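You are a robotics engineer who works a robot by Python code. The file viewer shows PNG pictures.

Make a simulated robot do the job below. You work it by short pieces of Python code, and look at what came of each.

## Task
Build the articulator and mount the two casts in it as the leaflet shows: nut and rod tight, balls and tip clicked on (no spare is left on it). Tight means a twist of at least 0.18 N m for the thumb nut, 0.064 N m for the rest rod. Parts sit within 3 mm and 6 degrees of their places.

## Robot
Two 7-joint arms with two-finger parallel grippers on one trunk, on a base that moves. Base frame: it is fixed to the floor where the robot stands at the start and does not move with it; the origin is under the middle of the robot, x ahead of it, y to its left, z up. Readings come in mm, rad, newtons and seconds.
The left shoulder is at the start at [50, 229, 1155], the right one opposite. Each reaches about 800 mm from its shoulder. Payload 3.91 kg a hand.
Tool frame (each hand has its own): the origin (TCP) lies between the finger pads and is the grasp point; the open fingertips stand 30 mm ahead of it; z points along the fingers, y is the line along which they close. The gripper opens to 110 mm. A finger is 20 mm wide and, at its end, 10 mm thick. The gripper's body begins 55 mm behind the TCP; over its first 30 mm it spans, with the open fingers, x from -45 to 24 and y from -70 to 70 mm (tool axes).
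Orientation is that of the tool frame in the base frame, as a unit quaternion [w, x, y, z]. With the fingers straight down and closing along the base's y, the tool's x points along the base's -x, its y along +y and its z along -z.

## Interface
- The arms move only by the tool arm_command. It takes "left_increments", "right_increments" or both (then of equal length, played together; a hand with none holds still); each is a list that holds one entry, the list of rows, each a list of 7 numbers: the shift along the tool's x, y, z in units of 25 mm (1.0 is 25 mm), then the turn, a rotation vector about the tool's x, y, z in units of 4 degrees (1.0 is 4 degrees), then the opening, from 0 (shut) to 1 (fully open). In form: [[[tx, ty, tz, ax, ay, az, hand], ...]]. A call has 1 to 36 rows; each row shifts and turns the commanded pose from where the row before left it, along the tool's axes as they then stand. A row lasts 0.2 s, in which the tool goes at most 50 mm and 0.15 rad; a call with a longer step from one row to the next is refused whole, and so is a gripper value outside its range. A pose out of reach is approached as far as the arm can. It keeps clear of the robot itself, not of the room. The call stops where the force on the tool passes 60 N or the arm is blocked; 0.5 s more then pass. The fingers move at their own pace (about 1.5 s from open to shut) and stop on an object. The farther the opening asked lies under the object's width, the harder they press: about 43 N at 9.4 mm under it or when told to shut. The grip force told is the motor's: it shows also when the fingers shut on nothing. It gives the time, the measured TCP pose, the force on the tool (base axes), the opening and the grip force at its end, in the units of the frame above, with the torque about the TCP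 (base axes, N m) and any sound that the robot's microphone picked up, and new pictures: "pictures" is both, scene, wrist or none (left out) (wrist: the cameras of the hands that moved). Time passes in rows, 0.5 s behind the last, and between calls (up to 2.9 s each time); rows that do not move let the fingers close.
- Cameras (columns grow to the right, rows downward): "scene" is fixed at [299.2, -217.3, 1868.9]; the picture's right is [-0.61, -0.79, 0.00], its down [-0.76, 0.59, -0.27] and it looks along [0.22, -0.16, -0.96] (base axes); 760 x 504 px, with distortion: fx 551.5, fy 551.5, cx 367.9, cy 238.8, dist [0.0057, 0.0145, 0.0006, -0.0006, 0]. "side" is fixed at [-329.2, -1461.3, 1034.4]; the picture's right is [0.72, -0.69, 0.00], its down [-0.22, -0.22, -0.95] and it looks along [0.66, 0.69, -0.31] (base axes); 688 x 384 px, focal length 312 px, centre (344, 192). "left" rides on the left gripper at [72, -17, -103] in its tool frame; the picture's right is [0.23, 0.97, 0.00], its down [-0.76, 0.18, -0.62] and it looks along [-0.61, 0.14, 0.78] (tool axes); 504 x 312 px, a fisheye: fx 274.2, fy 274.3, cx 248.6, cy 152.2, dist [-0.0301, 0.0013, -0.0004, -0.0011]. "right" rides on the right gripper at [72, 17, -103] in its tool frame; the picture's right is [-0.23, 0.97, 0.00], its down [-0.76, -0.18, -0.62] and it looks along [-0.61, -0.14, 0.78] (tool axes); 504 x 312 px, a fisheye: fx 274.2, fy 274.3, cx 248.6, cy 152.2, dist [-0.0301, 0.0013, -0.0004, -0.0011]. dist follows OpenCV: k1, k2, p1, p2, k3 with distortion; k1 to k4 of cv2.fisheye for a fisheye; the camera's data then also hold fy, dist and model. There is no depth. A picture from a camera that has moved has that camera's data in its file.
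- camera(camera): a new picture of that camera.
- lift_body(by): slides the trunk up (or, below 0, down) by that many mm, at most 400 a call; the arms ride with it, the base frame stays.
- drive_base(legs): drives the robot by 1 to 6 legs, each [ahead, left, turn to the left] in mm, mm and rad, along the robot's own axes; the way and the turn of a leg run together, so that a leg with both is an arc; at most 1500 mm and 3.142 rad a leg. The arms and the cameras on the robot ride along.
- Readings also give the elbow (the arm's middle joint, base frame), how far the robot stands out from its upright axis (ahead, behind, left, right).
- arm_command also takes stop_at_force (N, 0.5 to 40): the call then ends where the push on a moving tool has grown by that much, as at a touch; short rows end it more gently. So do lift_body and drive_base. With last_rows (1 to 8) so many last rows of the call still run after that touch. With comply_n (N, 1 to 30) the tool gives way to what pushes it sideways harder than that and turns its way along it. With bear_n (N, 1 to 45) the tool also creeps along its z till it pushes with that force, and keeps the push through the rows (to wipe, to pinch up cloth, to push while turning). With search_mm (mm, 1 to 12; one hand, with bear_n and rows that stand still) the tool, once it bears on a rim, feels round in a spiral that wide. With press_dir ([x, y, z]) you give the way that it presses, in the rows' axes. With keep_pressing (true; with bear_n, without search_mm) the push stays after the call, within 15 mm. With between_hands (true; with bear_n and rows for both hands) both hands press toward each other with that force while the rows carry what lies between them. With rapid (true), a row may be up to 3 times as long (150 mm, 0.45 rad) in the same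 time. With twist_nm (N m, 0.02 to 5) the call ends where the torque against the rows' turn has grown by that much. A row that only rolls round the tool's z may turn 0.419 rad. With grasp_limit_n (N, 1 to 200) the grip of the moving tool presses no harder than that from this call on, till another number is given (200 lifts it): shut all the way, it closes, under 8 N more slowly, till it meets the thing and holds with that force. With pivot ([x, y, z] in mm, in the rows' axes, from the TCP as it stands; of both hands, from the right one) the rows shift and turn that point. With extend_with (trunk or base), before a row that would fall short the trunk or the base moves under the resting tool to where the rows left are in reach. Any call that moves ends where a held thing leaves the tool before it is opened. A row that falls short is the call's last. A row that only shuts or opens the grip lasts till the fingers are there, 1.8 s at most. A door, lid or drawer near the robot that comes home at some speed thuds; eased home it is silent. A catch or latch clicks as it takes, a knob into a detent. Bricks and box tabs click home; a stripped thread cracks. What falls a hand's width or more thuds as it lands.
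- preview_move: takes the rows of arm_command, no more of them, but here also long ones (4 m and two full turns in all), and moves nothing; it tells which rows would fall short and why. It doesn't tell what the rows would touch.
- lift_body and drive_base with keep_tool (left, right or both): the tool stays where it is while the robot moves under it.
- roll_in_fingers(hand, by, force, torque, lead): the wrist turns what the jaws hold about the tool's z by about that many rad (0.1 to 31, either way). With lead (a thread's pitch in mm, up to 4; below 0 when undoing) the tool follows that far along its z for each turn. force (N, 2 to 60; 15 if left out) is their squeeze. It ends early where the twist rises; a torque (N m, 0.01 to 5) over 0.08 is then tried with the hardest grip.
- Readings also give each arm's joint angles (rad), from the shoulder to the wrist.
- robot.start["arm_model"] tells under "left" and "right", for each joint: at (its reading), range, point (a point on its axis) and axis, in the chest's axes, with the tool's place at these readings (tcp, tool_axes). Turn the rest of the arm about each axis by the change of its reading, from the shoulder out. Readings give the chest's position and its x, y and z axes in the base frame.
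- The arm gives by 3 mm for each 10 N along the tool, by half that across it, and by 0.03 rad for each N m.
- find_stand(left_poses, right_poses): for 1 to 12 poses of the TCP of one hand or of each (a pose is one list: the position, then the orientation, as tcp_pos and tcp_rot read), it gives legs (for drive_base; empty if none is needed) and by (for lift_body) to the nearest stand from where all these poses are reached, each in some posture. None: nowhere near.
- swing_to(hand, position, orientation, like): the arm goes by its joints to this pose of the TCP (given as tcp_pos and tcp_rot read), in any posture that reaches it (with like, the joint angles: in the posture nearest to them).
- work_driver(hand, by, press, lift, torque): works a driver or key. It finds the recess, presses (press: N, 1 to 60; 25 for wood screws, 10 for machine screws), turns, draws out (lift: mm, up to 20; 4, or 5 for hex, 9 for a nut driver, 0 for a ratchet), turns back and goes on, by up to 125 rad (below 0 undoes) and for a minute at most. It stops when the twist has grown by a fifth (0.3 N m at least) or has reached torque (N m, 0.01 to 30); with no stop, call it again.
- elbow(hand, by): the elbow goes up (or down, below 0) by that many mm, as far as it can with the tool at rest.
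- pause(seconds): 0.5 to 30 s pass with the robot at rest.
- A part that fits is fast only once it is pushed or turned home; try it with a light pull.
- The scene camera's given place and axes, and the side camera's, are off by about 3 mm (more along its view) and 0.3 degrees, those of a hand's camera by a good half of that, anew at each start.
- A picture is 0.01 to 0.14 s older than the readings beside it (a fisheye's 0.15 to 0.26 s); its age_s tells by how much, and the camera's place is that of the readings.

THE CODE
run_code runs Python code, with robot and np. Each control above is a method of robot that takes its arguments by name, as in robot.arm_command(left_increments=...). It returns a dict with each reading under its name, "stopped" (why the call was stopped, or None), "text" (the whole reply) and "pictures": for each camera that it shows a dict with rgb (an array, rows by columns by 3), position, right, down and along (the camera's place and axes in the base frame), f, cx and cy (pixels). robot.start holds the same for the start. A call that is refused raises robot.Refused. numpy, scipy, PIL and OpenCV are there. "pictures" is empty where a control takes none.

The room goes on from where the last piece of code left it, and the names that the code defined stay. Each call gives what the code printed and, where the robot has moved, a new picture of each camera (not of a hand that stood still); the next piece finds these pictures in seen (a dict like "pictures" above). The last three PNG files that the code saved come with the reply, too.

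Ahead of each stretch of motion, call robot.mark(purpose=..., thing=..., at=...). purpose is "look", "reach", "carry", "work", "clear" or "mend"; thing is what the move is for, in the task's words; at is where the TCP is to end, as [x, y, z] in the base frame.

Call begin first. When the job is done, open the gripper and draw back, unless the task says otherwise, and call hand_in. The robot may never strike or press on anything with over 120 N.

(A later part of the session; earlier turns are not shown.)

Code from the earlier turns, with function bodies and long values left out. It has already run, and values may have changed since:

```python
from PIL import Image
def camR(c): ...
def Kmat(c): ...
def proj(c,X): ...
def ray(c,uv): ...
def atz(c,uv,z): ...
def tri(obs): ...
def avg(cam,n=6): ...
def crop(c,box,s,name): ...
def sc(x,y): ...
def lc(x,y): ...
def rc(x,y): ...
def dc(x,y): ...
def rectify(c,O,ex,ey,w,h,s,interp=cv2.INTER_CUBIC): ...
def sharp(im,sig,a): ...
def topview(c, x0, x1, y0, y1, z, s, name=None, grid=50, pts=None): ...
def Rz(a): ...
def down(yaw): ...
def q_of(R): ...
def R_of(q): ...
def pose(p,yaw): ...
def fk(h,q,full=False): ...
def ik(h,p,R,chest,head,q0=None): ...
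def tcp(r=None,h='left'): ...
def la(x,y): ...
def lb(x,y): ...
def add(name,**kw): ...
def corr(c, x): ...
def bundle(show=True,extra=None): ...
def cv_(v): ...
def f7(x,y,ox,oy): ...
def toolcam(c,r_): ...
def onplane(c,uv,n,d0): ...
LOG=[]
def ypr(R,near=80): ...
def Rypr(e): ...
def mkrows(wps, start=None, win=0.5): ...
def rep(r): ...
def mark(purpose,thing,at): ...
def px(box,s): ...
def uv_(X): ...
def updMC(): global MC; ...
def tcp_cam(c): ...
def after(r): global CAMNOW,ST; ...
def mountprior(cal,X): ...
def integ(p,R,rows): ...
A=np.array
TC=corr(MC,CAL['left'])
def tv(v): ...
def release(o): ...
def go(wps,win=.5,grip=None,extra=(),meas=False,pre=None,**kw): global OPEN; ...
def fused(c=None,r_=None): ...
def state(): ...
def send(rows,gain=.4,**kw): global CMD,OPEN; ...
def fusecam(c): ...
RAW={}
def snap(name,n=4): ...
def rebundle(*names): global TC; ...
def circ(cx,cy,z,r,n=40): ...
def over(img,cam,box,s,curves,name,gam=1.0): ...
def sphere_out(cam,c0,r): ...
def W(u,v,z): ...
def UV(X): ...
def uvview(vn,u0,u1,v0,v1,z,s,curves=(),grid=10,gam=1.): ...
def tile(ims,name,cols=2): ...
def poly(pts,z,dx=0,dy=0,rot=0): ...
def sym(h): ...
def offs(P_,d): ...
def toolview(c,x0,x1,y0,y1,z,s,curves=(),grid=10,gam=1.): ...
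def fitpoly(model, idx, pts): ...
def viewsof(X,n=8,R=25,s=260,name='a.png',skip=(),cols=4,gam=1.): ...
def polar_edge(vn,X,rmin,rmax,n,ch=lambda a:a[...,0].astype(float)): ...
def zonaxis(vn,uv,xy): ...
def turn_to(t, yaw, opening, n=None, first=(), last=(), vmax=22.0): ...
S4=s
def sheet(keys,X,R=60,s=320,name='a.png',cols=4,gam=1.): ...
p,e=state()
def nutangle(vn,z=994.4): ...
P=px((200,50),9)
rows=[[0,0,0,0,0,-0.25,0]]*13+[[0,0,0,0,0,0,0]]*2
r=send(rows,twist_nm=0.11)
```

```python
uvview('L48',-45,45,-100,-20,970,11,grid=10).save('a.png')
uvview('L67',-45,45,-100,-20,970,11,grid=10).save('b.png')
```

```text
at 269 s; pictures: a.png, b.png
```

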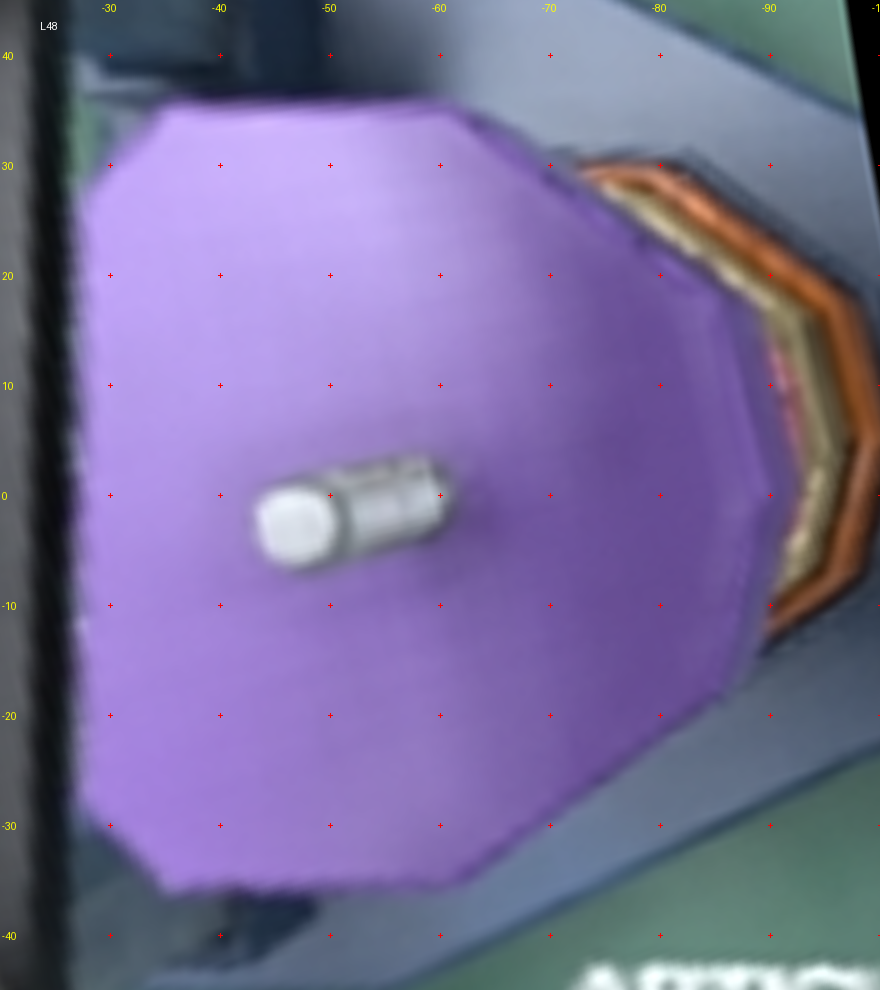

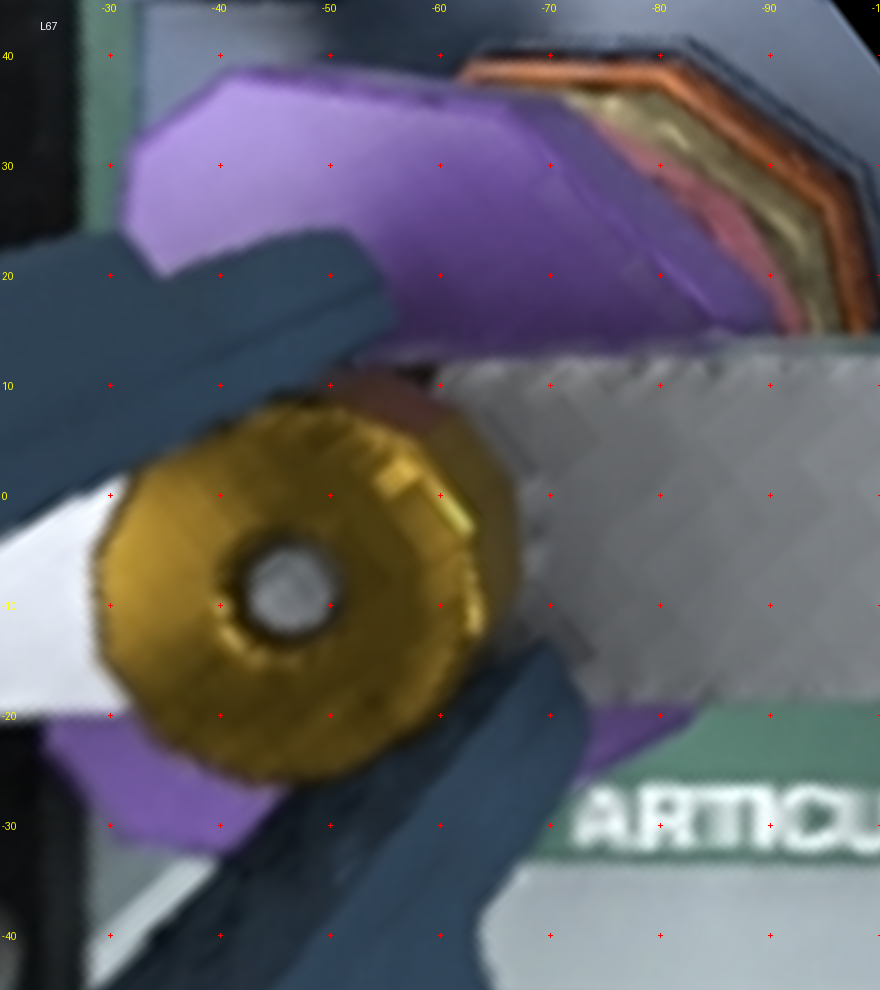

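```python
PUR=A([(27.5,-27.6),(35.6,-35),(35.6,-60.5),(18,-84.5),(0,-88.7),(-18,-84.5),(-35.6,-60.5),(-35.6,-35),(-27.5,-27.6),(27.5,-27.6)])
def purc(ang,du=0,dv=0):
    a=np.radians(ang);c0=A([0,-57.5]);Q=(PUR-c0)@A([[np.cos(a),np.sin(a)],[-np.sin(a),np.cos(a)]])+c0+[du,dv];return [tuple(q) for q in Q]
rows=[[0,0,0,0,0,0,0]]*2+[[0,0,0,0,0,-0.6,0]]*4+[[0,0,0,0,0,-1.0,0]]*6+[[0,0,0,0,0,0,0]]
r=send(rows,bear_n=10,twist_nm=0.55,pivot=[-0.3,-0.1,0])
print(r['text'][:300])
snap('L68')
tile([uvview('L67',-50,50,-110,-10,970,7,grid=20,curves=[purc(-8.3,-0.6,-1)]),uvview('L68',-50,50,-110,-10,970,7,grid=20,curves=[purc(-8.3,-0.6,-1)])],'a.png',2)
tile([nutangle(k) for k in ['L67','L68']],'b.png',2)
```

```text
t 271.6 stop None pos [ 503.8 -370.  1010.6] ypr [139.76   0.65  -0.24] F [-0.1, -0.4, 9.3] T [-0.06, -0.12, -0.01] open 26.6 grip 32.2 q [ 1.49  0.85 -1.3   1.96 -1.55  1.79  0.67]
   >> ["left joints allow a turn about the tool's z of: [3.665, -2.269]"]
   by cam [ 502.92 -369.38 1010.67] [139.69   0.61  -0.28]
time: 271.6
left_tcp_pos: [503.8, -370.0, 1010.6]
left_tcp_rot: [0.0, 0.939, -0.344, 0.006]
left_ft_force: [-0.1, -0.4, 9.3]
left_torque: [-0.06, -0.12, -0.01]
left_opening: 26.6
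left_grasp_force: 32.2
left_joint angles: [1.494, 0.852, -1.295, 1.96, -1.546, 1.787, 0.668]
left_elbow: [425.5, -87.9, 1
at 272 s; pictures: scene, left, side, a.png, b.png
```

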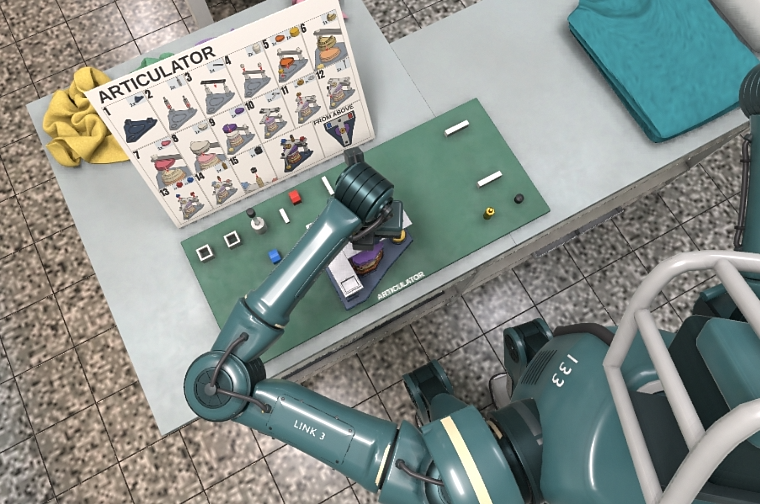

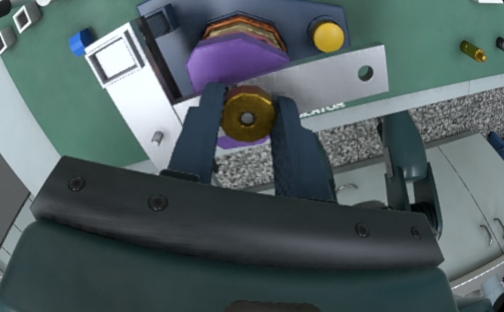

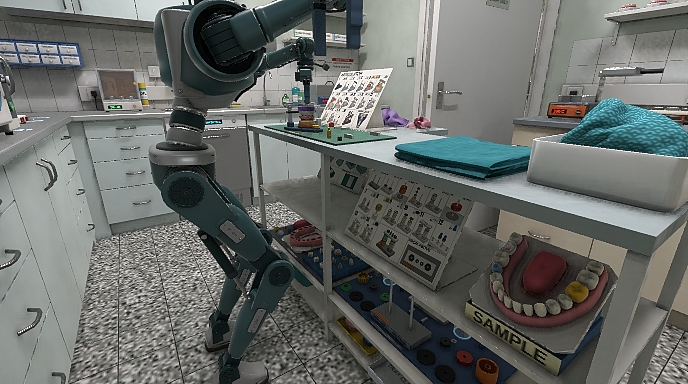

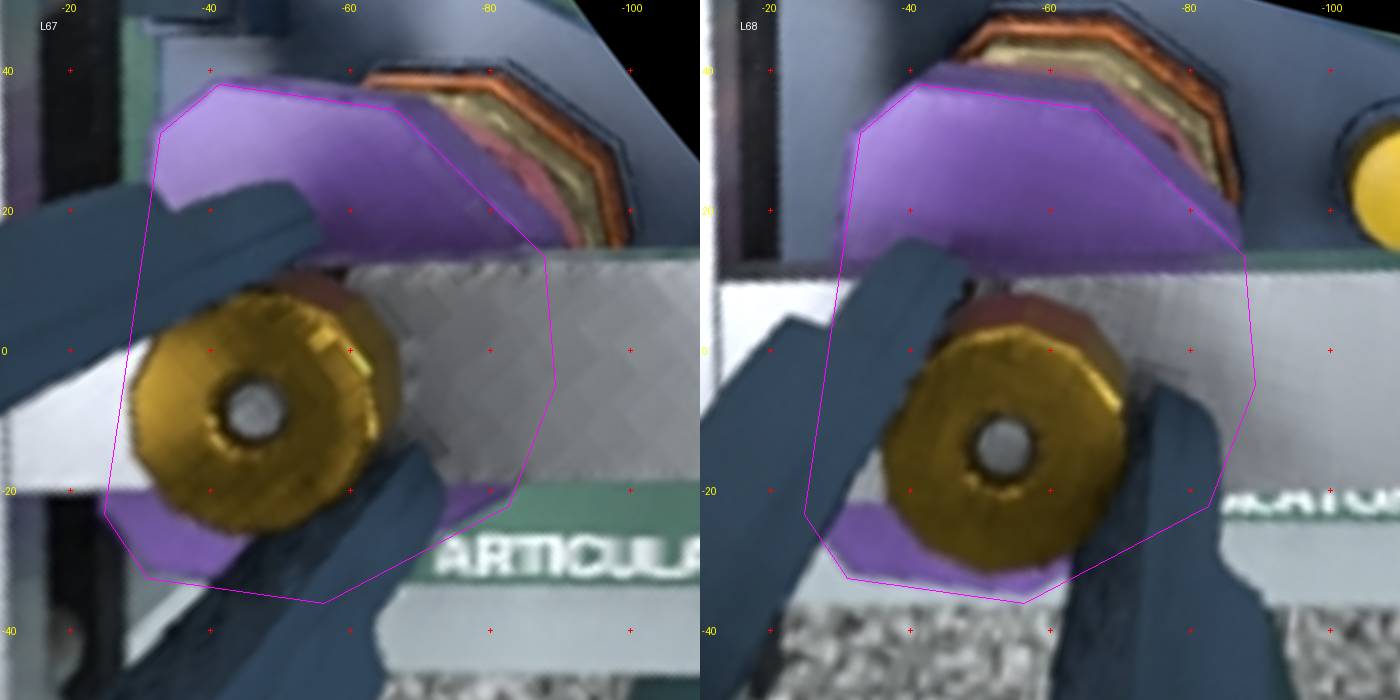

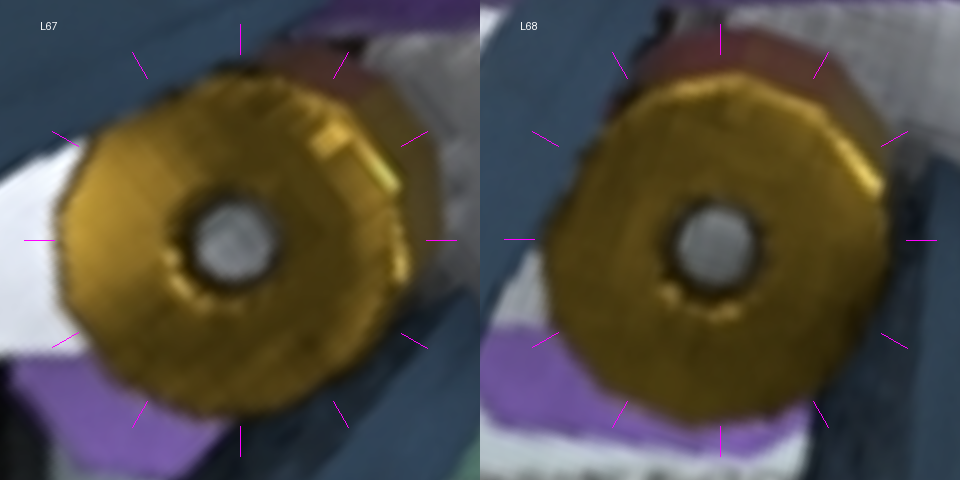

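```python
o=0
rows=[[0,0,-1.4/25,0,0,0,0]]*2+[[0,0,0,0,0,-0.8,0]]+[[0,0,0,0,0,-1.25,0]]*6+[[0,0,0,0,0,-0.7,0]]+[[0,0,0,0,0,0,0]]*3
r=send(rows,twist_nm=0.15)
print(r['text'][:300])
snap('L69')
tile([uvview('L68',-50,50,-110,-10,970,7,grid=20,curves=[purc(-8.3,-0.6,-1)]),uvview('L69',-50,50,-110,-10,970,7,grid=20,curves=[purc(-8.3,-0.6,-1)])],'a.png',2)
```

```text
t 274.3 stop None pos [ 504.2 -369.5 1010.9] ypr [ 1.7553e+02  4.5000e-01 -1.3000e-01] F [-0.3, -0.7, 2.9] T [-0.03, -0.05, 0.0] open 26.6 grip 32.3 q [ 1.49  0.85 -1.29  1.96 -1.55  1.79  1.29]
   >> ['left_mean force: [0.09, 0.35, 3.17]', "left joints allow a turn about the tool's z of: [4.189, -1.571]"]
   by cam [ 503.12 -369.62 1010.49] [ 1.7546e+02  5.4000e-01 -1.2000e-01]
   meas-cmd [ 0.22 -0.24 -2.97] [-0.22 -0.12 -0.25]
time: 274.3
left_tcp_pos: [504.2, -369.5, 1010.9]
left_tcp_rot: [-0.001, 0.999, -0.039, 0.004]
left_ft_force: [-0.3, -0.7, 2.9]
left_mean force: [0.09, 0.35, 3.17]
left_torque: [-0.03, -0.05, 0.0]
left_opening: 26.6
left_grasp_force: 32.3
left_joint angles: [1.491, 0.85, -1.29, 1.957, -1.546, 1.794,
at 274 s; pictures: scene, left, side, a.png
```

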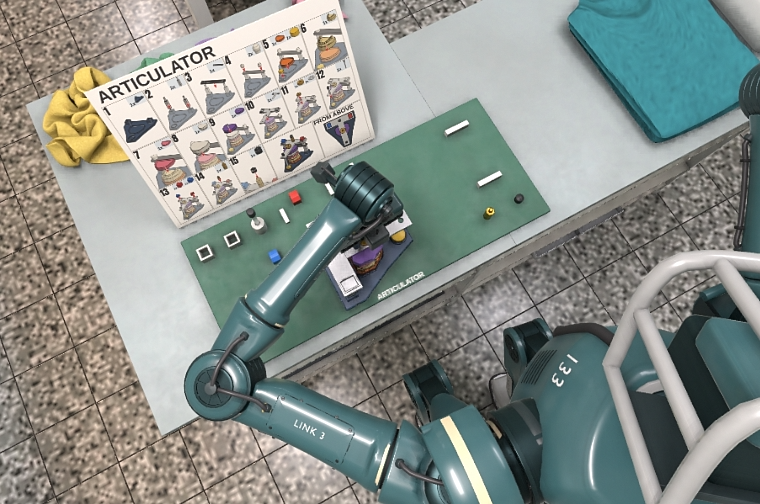

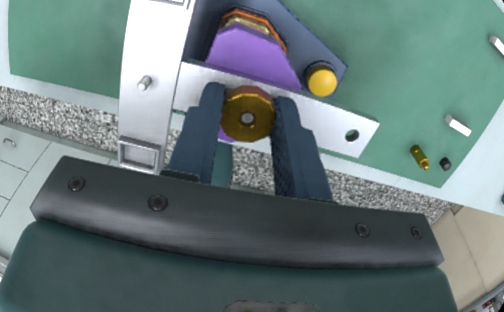

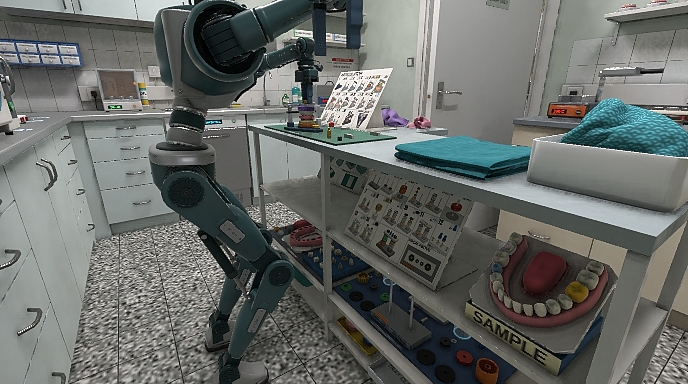

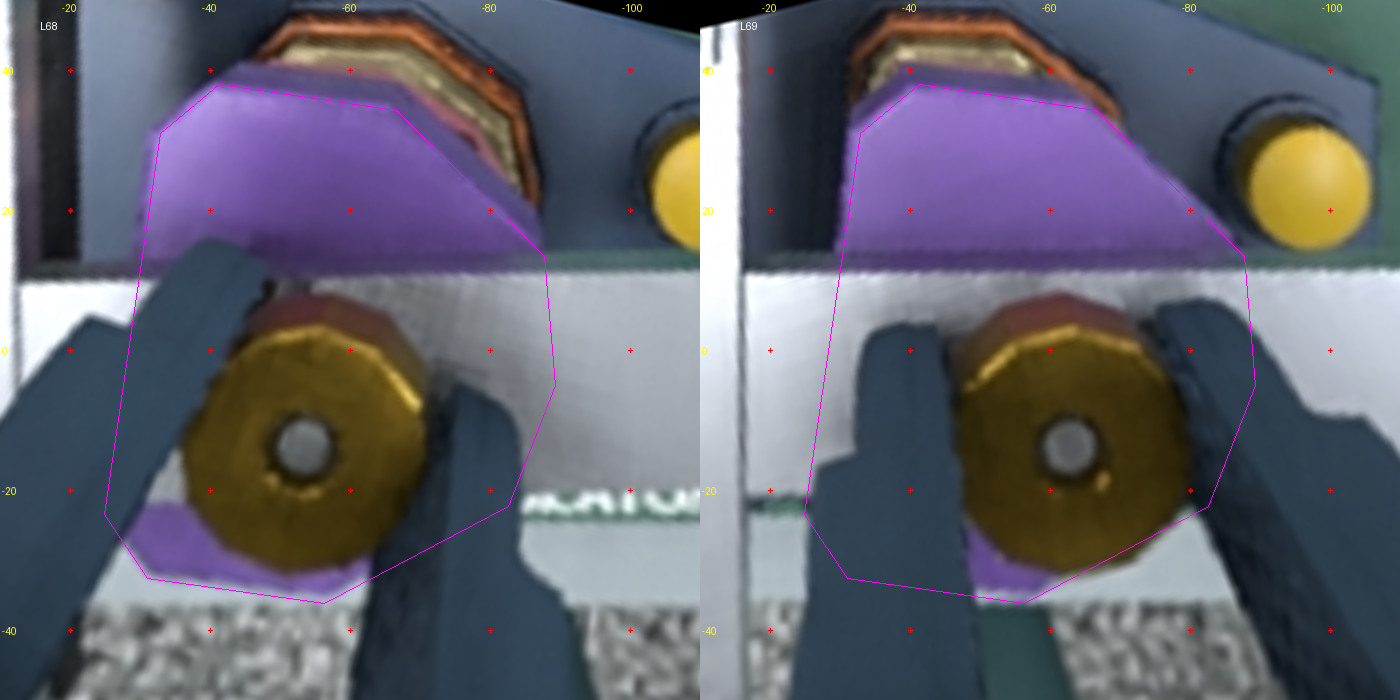

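```python
p,e=state()
t=W(0.3,-49.3,993)
mark('mend','purple plate',t)
r=go([(p+[0,0,5],150,30,40),(W(0,-54,1017),100,40,60),(W(0.3,-49.3,1014),73.7,30,84),(W(0.3,-49.3,1008),73.7,12),(t,73.7,35)],pre=38,meas=True,stop_at_force=8)
snap('L70');p,e=state()
R_=Rypr(e);T=lambda Q:(Q-p)@R_
cur=lambda ang,z,du=0,dv=0:T(A([W(a,b,z) for a,b in purc(ang,du,dv)]))
over(RAW['L70'],TC,(130,10,370,200),4.5,[cur(-7,970,-0.6,-1),cur(-7,962,-0.6,-1)],'a.png')
```

```text
t 279.0 stop None pos [ 503.7 -361.3  991.1] ypr [ 7.399e+01  7.000e-02 -9.000e-02] F [-0.2, 0.0, 0.6] T [0.02, -0.01, 0.01] open 84.0 grip 0.1 q [ 1.45  0.88 -1.3   1.97 -1.57  1.77 -0.5 ]
   >> ["left joints allow a turn about the tool's z of: [2.443, -3.491]"]
   by cam [ 504.36 -360.9   990.93] [ 7.395e+01  8.000e-02 -3.000e-02]
   meas-cmd [-0.13 -0.6  -3.83] [ 0.12 -0.05  0.07]
at 279 s; pictures: scene, left, side, a.png
```

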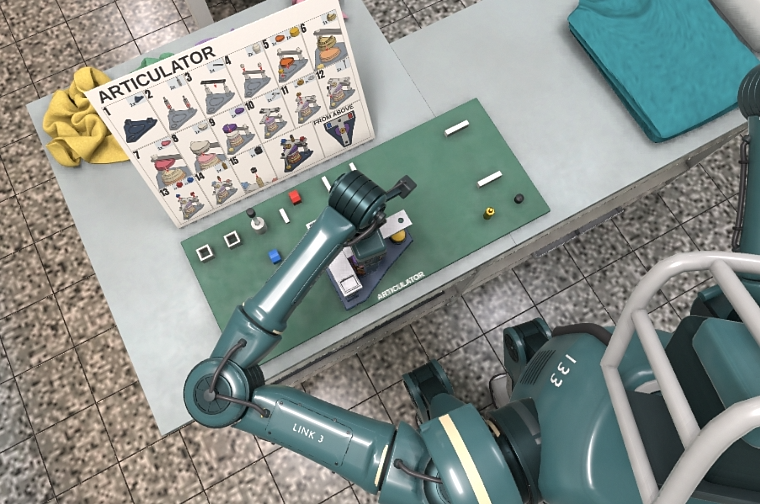

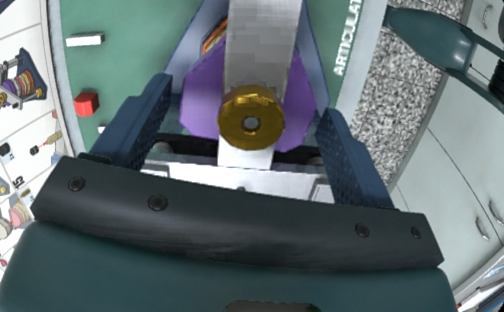

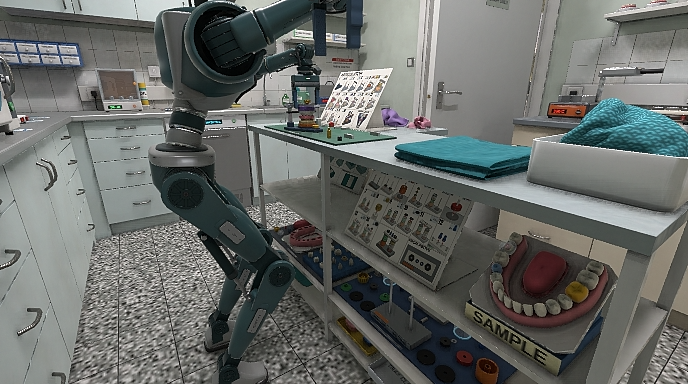

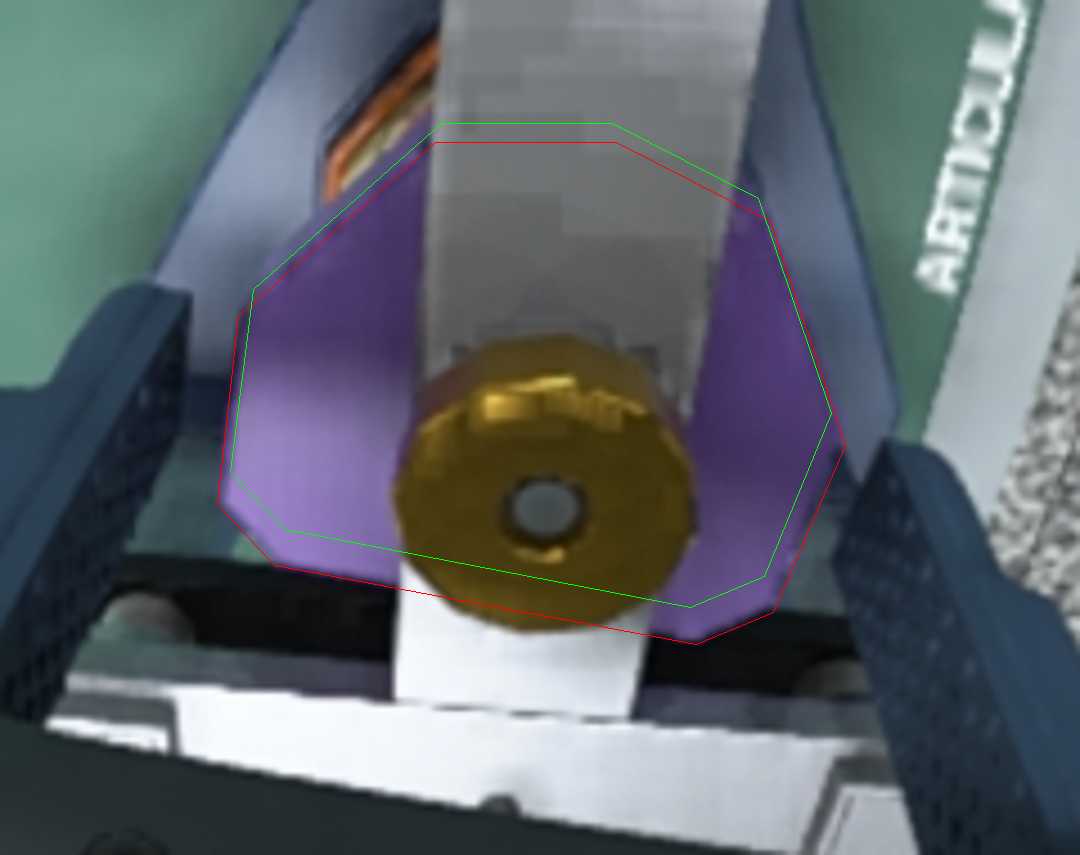

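```python
pv=T(W(-0.6,-58.5,970));print(pv)
r=send([[0,float(pv[1])/25,0,0,0,0,0]],grasp_limit_n=10)
p,e=state();R_=Rypr(e);pv=T(W(-0.4,-58.5,970));print(pv)
rows=[[0,0,0,0,0,-a/4,0] for a in [1,1.5,1.7,1.7,1.7,1.5,1,0.6]]+[[0,0,0,0,0,0,0]]*2
r=send(rows,twist_nm=0.15,pivot=[float(pv[0]),0.,0.])
snap('L71');p,e=state();R_=Rypr(e)
uvview('L71',-50,50,-110,-10,969.3,9,grid=20,curves=[purc(3.5,-0.4,-0.7)]).save('a.png')
```

```text
[ 8.65888987 -0.2926292  20.94411947]
t 280.8 stop None pos [ 504.1 -361.3  991.1] ypr [73.99  0.14  0.39] F [-1.2, 0.0, -0.4] T [0.01, 0.02, 0.0] open 70.7 grip 7.5 q [ 1.45  0.88 -1.3   1.96 -1.56  1.77 -0.51]
   >> ["left joints allow a turn about the tool's z of: [2.443, -3.491]"]
   by cam [ 504.51 -360.74  990.95] [74.    0.1   0.41]
   meas-cmd [-0.21 -0.12 -2.28] [ 0.12 -0.01  0.48]
[ 8.82050344 -0.54663482 20.9633465 ]
t 282.9 stop None pos [ 503.1 -362.1  991.7] ypr [ 8.441e+01 -7.000e-02  2.500e-01] F [-0.1, 1.0, 0.4] T [-0.03, -0.01, -0.03] open 70.7 grip 7.3 q [ 1.45  0.88 -1.29  1.97 -1.56  1.78 -0.32]
   >> ['left_mean force: [-0.15, -0.01, 0.07]', "left joints allow a turn about the tool's z of: [2.618, -3.316]"]
   by cam [ 503.23 -361.06  991.19] [ 8.439e+01 -8.000e-02  2.800e-01]
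   meas-cmd [-1.4  -0.39 -1.13] [-0.24 -0.16  0.14]
at 283 s; pictures: scene, left, side, a.png
```

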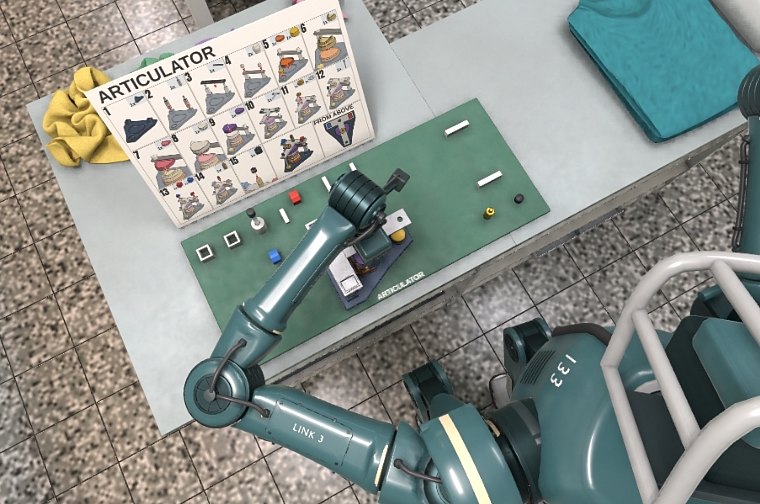

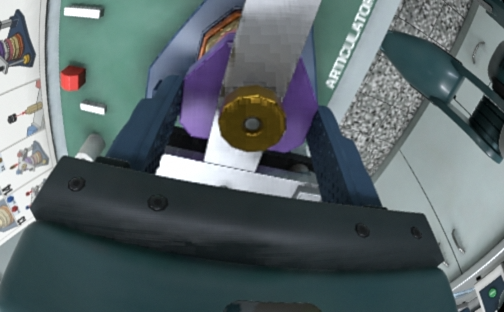

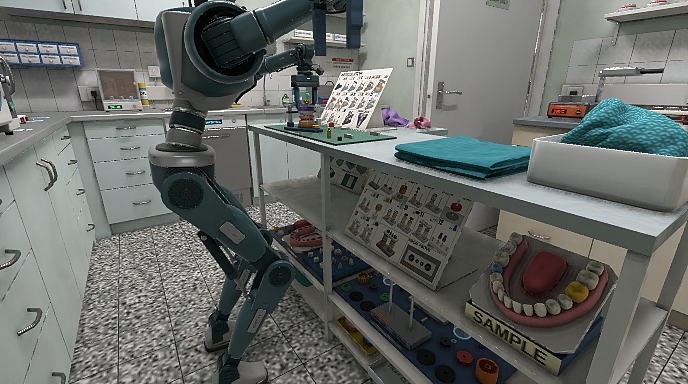

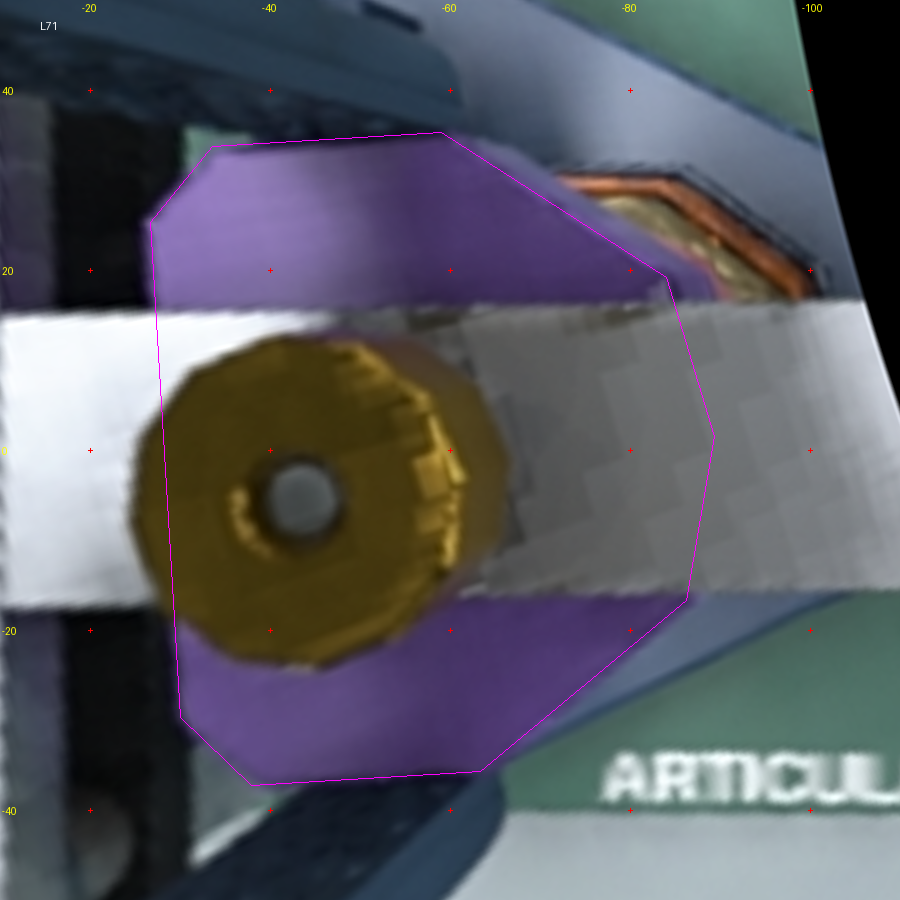

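```python
add('studB',L71=proj(cv_('L71'),W(-5.2,-43.5,969.3)[None])[0])
S=atz(cv_('L71'),proj(cv_('L71'),W(-5.2,-43.5,969.3)[None]),993.4)[0];print(S,UV(S))
p,e=state()
t=A([S[0],S[1],1012.8])
mark('mend','thumb nut',t)
r=go([(A([p[0],p[1],1005]),84.4,30,80),(A([p[0],p[1],1013]),86,30,80),(t,96.5,25,44)],pre=80,meas=True,grip=0,grasp_limit_n=45,win=.4)
snap('L72');p,e=state();zt=p[2]-994.6
over(RAW['L72'],TC,(200,50,300,150),9,[circ(0,0,zt,14.3),circ(0,0,zt,4.5),circ(0,0,zt+10.5,14.3),circ(0,0,p[2]-993.4,3)],'a.png',gam=.7)
uvview('L72',-50,50,-110,-10,969.3,9,grid=20,curves=[purc(3.5,-0.4,-0.7)]).save('b.png')
```

```text
[ 502.53726261 -369.27262307  993.4       ] [[-3.30457321e-01 -5.83935679e+01  9.93400000e+02]]
t 286.0 stop None pos [ 502.4 -368.6 1011.9] ypr [9.665e+01 1.600e-01 1.000e-02] F [0.3, 0.6, -0.3] T [-0.04, 0.03, -0.02] open 26.8 grip 43.2 q [ 1.49  0.85 -1.27  1.96 -1.53  1.81 -0.08]
   >> ["left joints allow a turn about the tool's z of: [2.793, -2.967]"]
   by cam [ 502.61 -368.43 1011.98] [96.63  0.17  0.  ]
   meas-cmd [-0.76  0.57 -1.51] [-0.02  0.06  0.06]
at 286 s; pictures: scene, left, side, a.png, b.png
```

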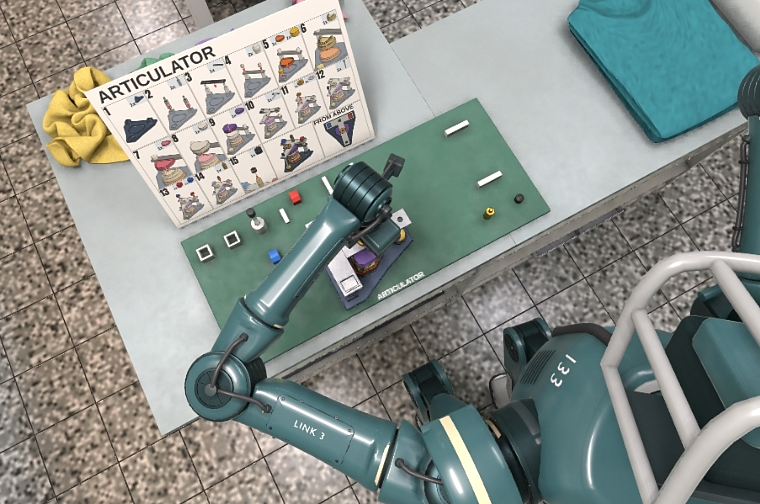

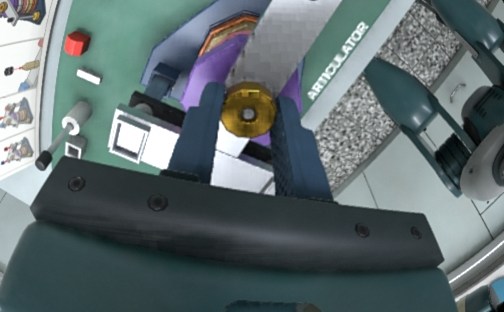

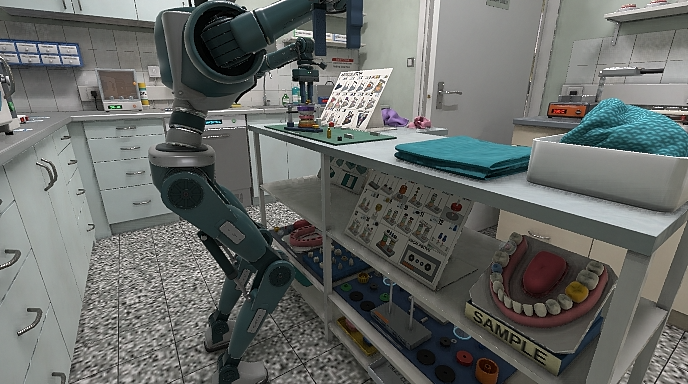

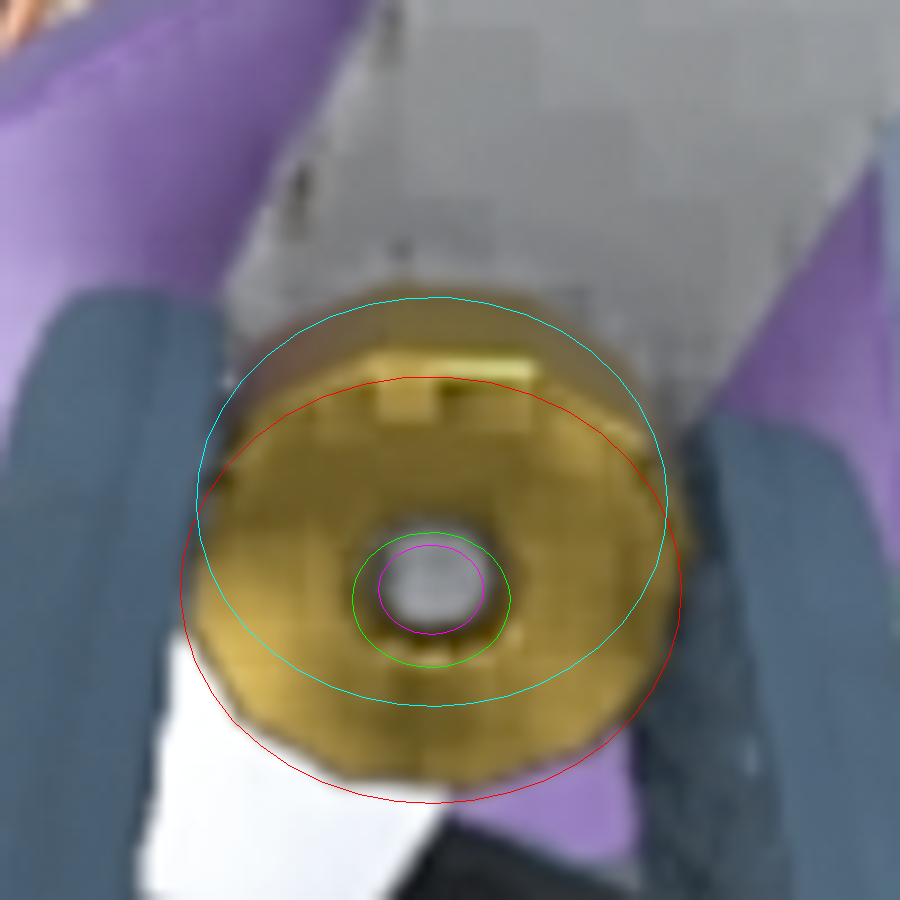

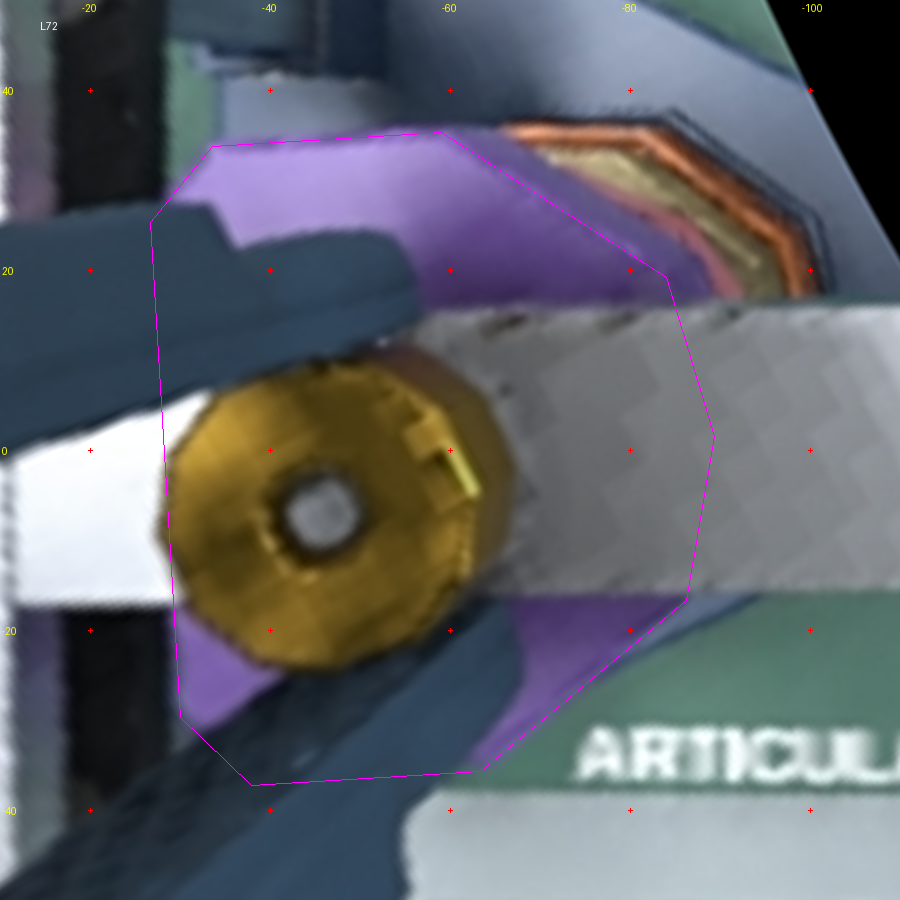

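```python
p,e=state()
mark('work','thumb nut',p)
rows=[[0,0,0,0,0,0,0]]*4+[[0,0,0,0,0,0.6,0]]+[[0,0,0,0,0,1.25,0]]*7+[[0,0,0,0,0,0.65,0]]*24
r=send(rows,bear_n=25,pivot=[0.8,0.1,0],twist_nm=0.24)
print(r['text'][:300])
snap('L73');p,e=state()
uvview('L73',-50,50,-110,-10,969.3,9,grid=20,curves=[purc(0,-0.4,-0.7)]).save('b.png')
```

```text
t 293.2 stop stopped in row 25 (left hand): the torque grew by the amount asked; the commanded pose is now the measured one pos [ 505.2 -368.9 1011.2] ypr [28.6  -0.14 -0.39] F [-0.9, 0.4, 2.7] T [-0.07, 0.1, 0.06] open 26.8 grip 42.9 q [ 1.47  0.84 -1.24  1.95 -1.55  1.82 -1.27]
   >> ["left joints allow a turn about the tool's z of: [1.571, -4.189]", 'stopped in row 25 (left hand): the torque grew by the amount asked; the commanded pose is now the measured one']
   by cam [ 504.33 -369.75 1011.34] [28.58 -0.12 -0.45]
time: 293.2
left_tcp_pos: [505.2, -368.9, 1011.2]
left_tcp_rot: [0.002, -0.247, 0.969, -0.003]
left_ft_force: [-0.9, 0.4, 2.7]
left_torque: [-0.07, 0.1, 0.06]
left_opening: 26.8
left_grasp_force: 42.9
left_joint angles: [1.468, 0.843, -1.244, 1.953, -1.546, 1.819, -1.274]
left_elbow: [425.3, -84.4,
at 293 s; pictures: scene, left, side, b.png
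```

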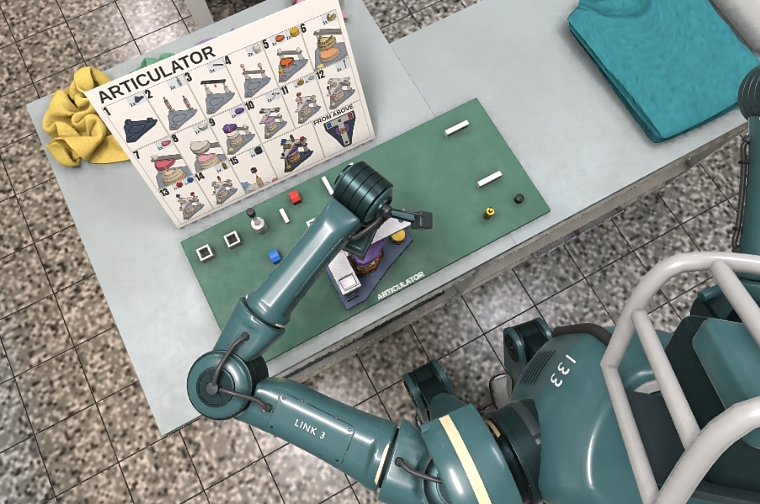

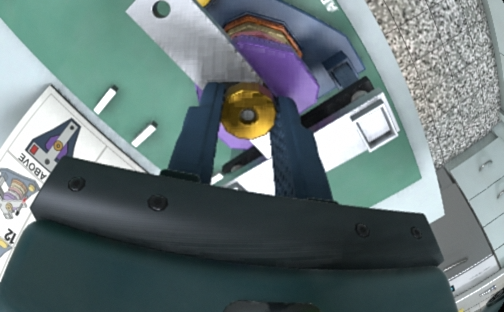

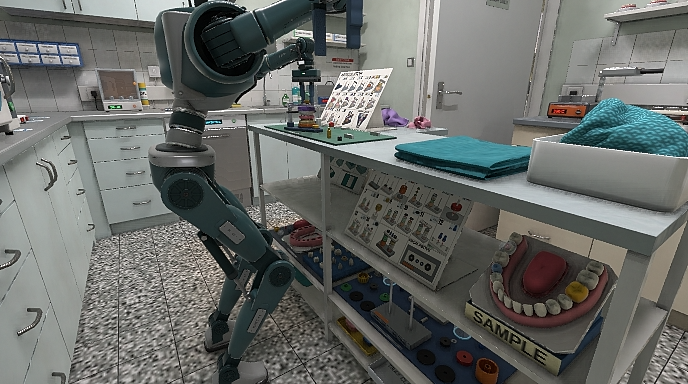

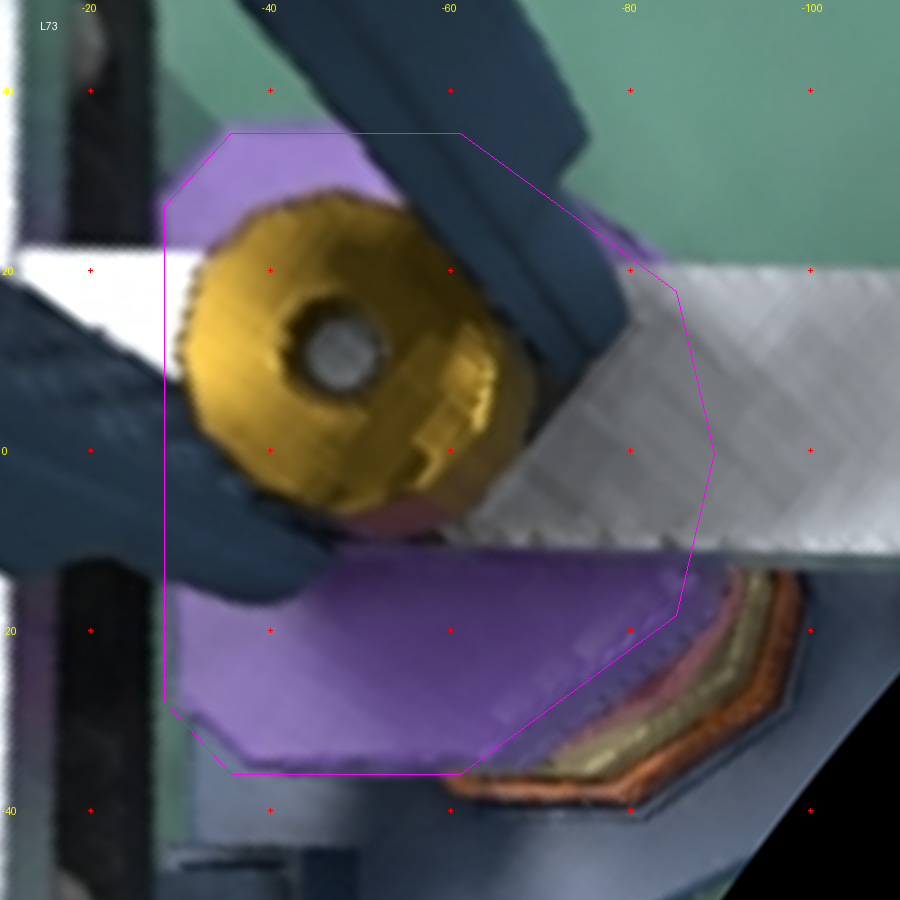

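```python
rows=[[0,0,0,0,0,0,0]]*3+[[0,0,0,0,0,0.18,0]]*7+[[0,0,0,0,0,0,0]]*1
r=send(rows,bear_n=16,pivot=[0.8,0.1,0],twist_nm=0.33)
print(r['text'][:300])
snap('L74');p,e=state()
uvview('L74',-50,50,-110,-10,969.3,9,grid=20,curves=[purc(1.5,0.2,-0.7)]).save('b.png')
tile([nutangle(k) for k in ['L73','L74']],'a.png',2)
```

```text
t 297.1 stop None pos [ 504.8 -369.  1010.9] ypr [24.13 -0.26 -0.41] F [-1.8, 0.3, 17.7] T [0.15, 0.21, 0.19] open 26.8 grip 42.8 q [ 1.46  0.84 -1.24  1.95 -1.55  1.82 -1.35]
   >> ["left joints allow a turn about the tool's z of: [1.571, -4.363]"]
   by cam [ 503.72 -369.33 1011.17] [24.09 -0.24 -0.4 ]
time: 297.1
left_tcp_pos: [504.8, -369.0, 1010.9]
left_tcp_rot: [0.003, -0.209, 0.978, -0.003]
left_ft_force: [-1.8, 0.3, 17.7]
left_torque: [0.15, 0.21, 0.19]
left_opening: 26.8
left_grasp_force: 42.8
left_joint angles: [1.464, 0.843, -1.244, 1.951, -1.55, 1.82, -1.353]
left_elbow: [425.7, -92.8, 1
at 297 s; pictures: scene, left, side, b.png, a.png
```

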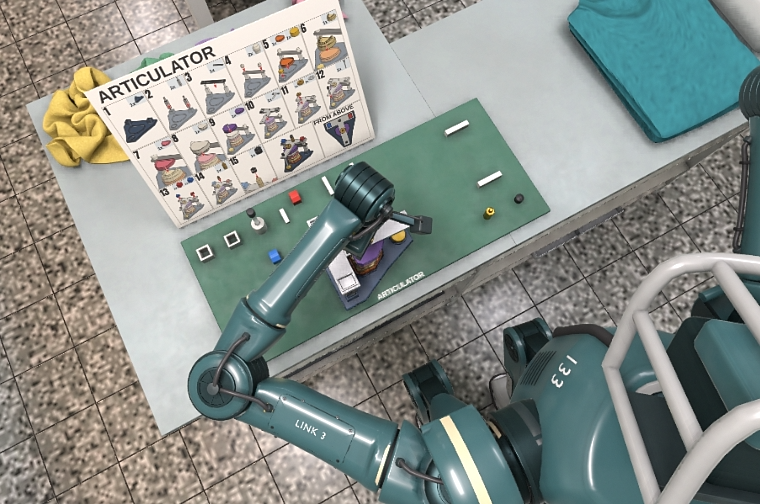

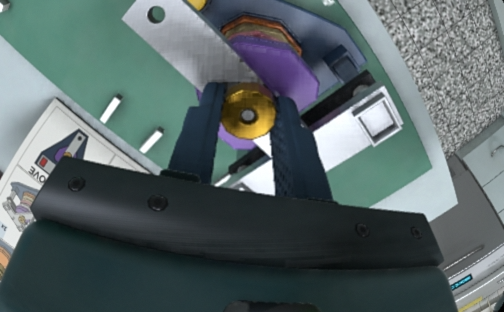

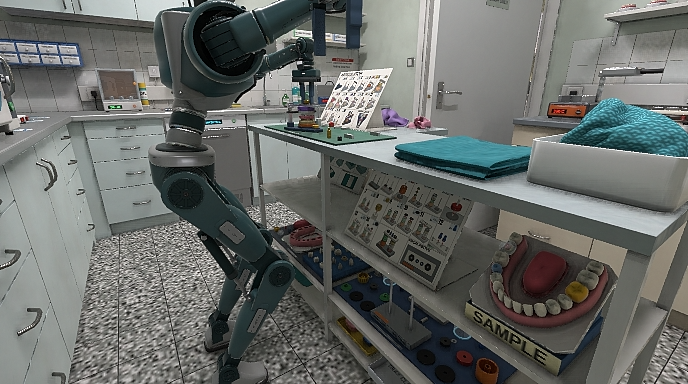

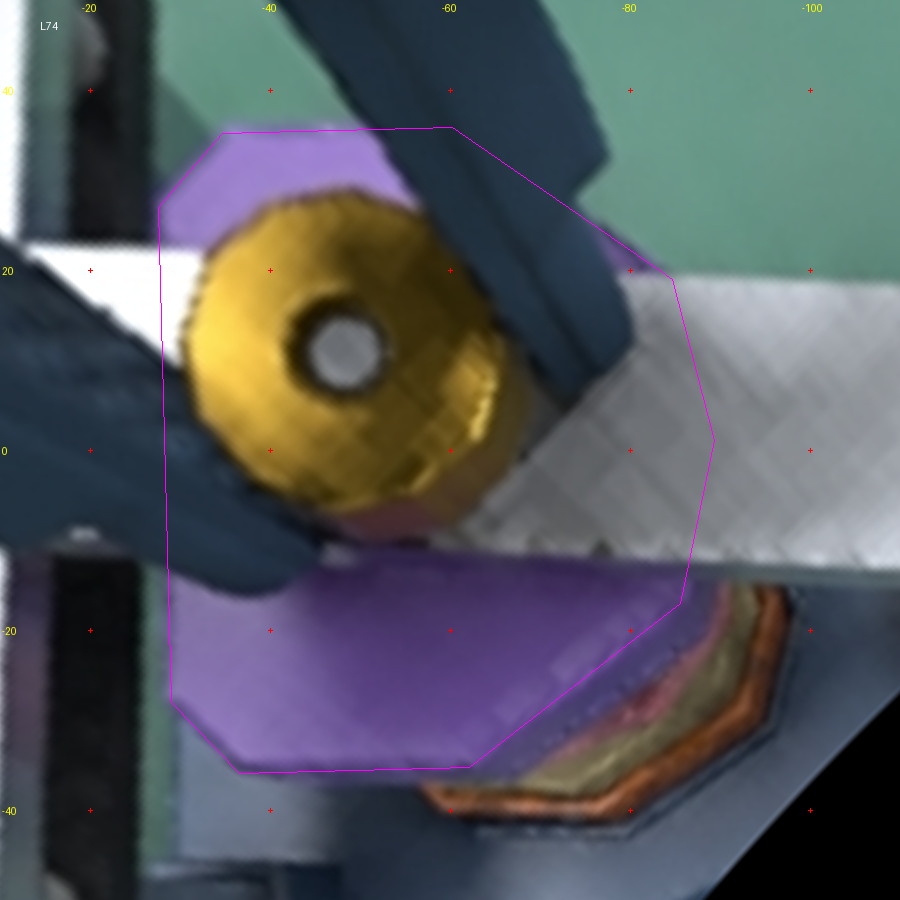

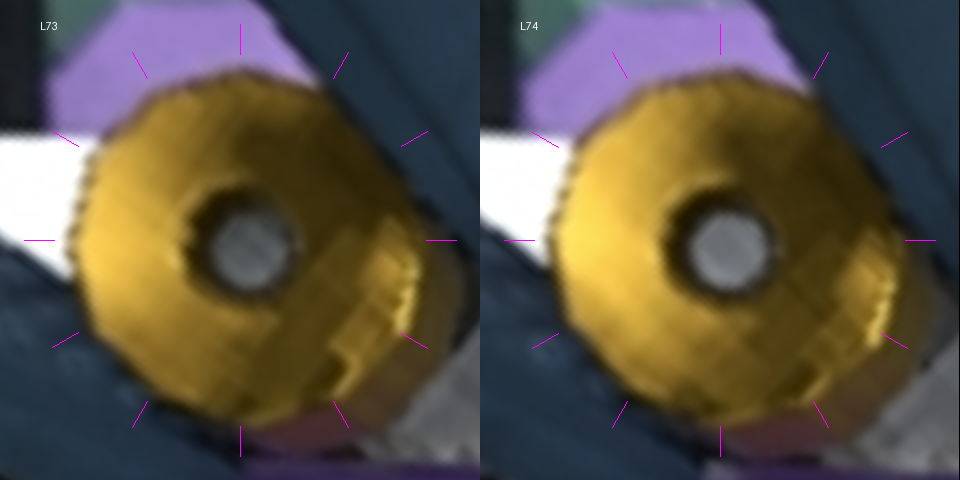

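```python
s=avg('scene',8)
a=crop(S4,(295,195,435,320),5,'c.png');b=crop(s,(295,195,435,320),5,'c.png')
d=np.clip(128+2*(np.array(b).astype(int)-np.array(a)),0,255).astype(np.uint8)
tile([a,b,Image.fromarray(d)],'a.png',3)
tile([uvview(k,-130,220,-170,60,868,2.4,grid=50) for k in ['L73','L74']],'b.png',2)
print([ (l['time'],l['left_torque']) for l in LOG[-12:]])
```

```text
[(260.2, [-0.04, 0.02, -0.01]), (264.0, [-0.01, 0.05, 0.04]), (267.2, [-0.01, 0.0, 0.05]), (268.6, [-0.02, 0.01, 0.0]), (271.6, [-0.06, -0.12, -0.01]), (274.3, [-0.03, -0.05, 0.0]), (279.0, [0.02, -0.01, 0.01]), (280.8, [0.01, 0.02, 0.0]), (282.9, [-0.03, -0.01, -0.03]), (286.0, [-0.04, 0.03, -0.02]), (293.2, [-0.07, 0.1, 0.06]), (297.1, [0.15, 0.21, 0.19])]
at 297 s; pictures: c.png, b.png
```

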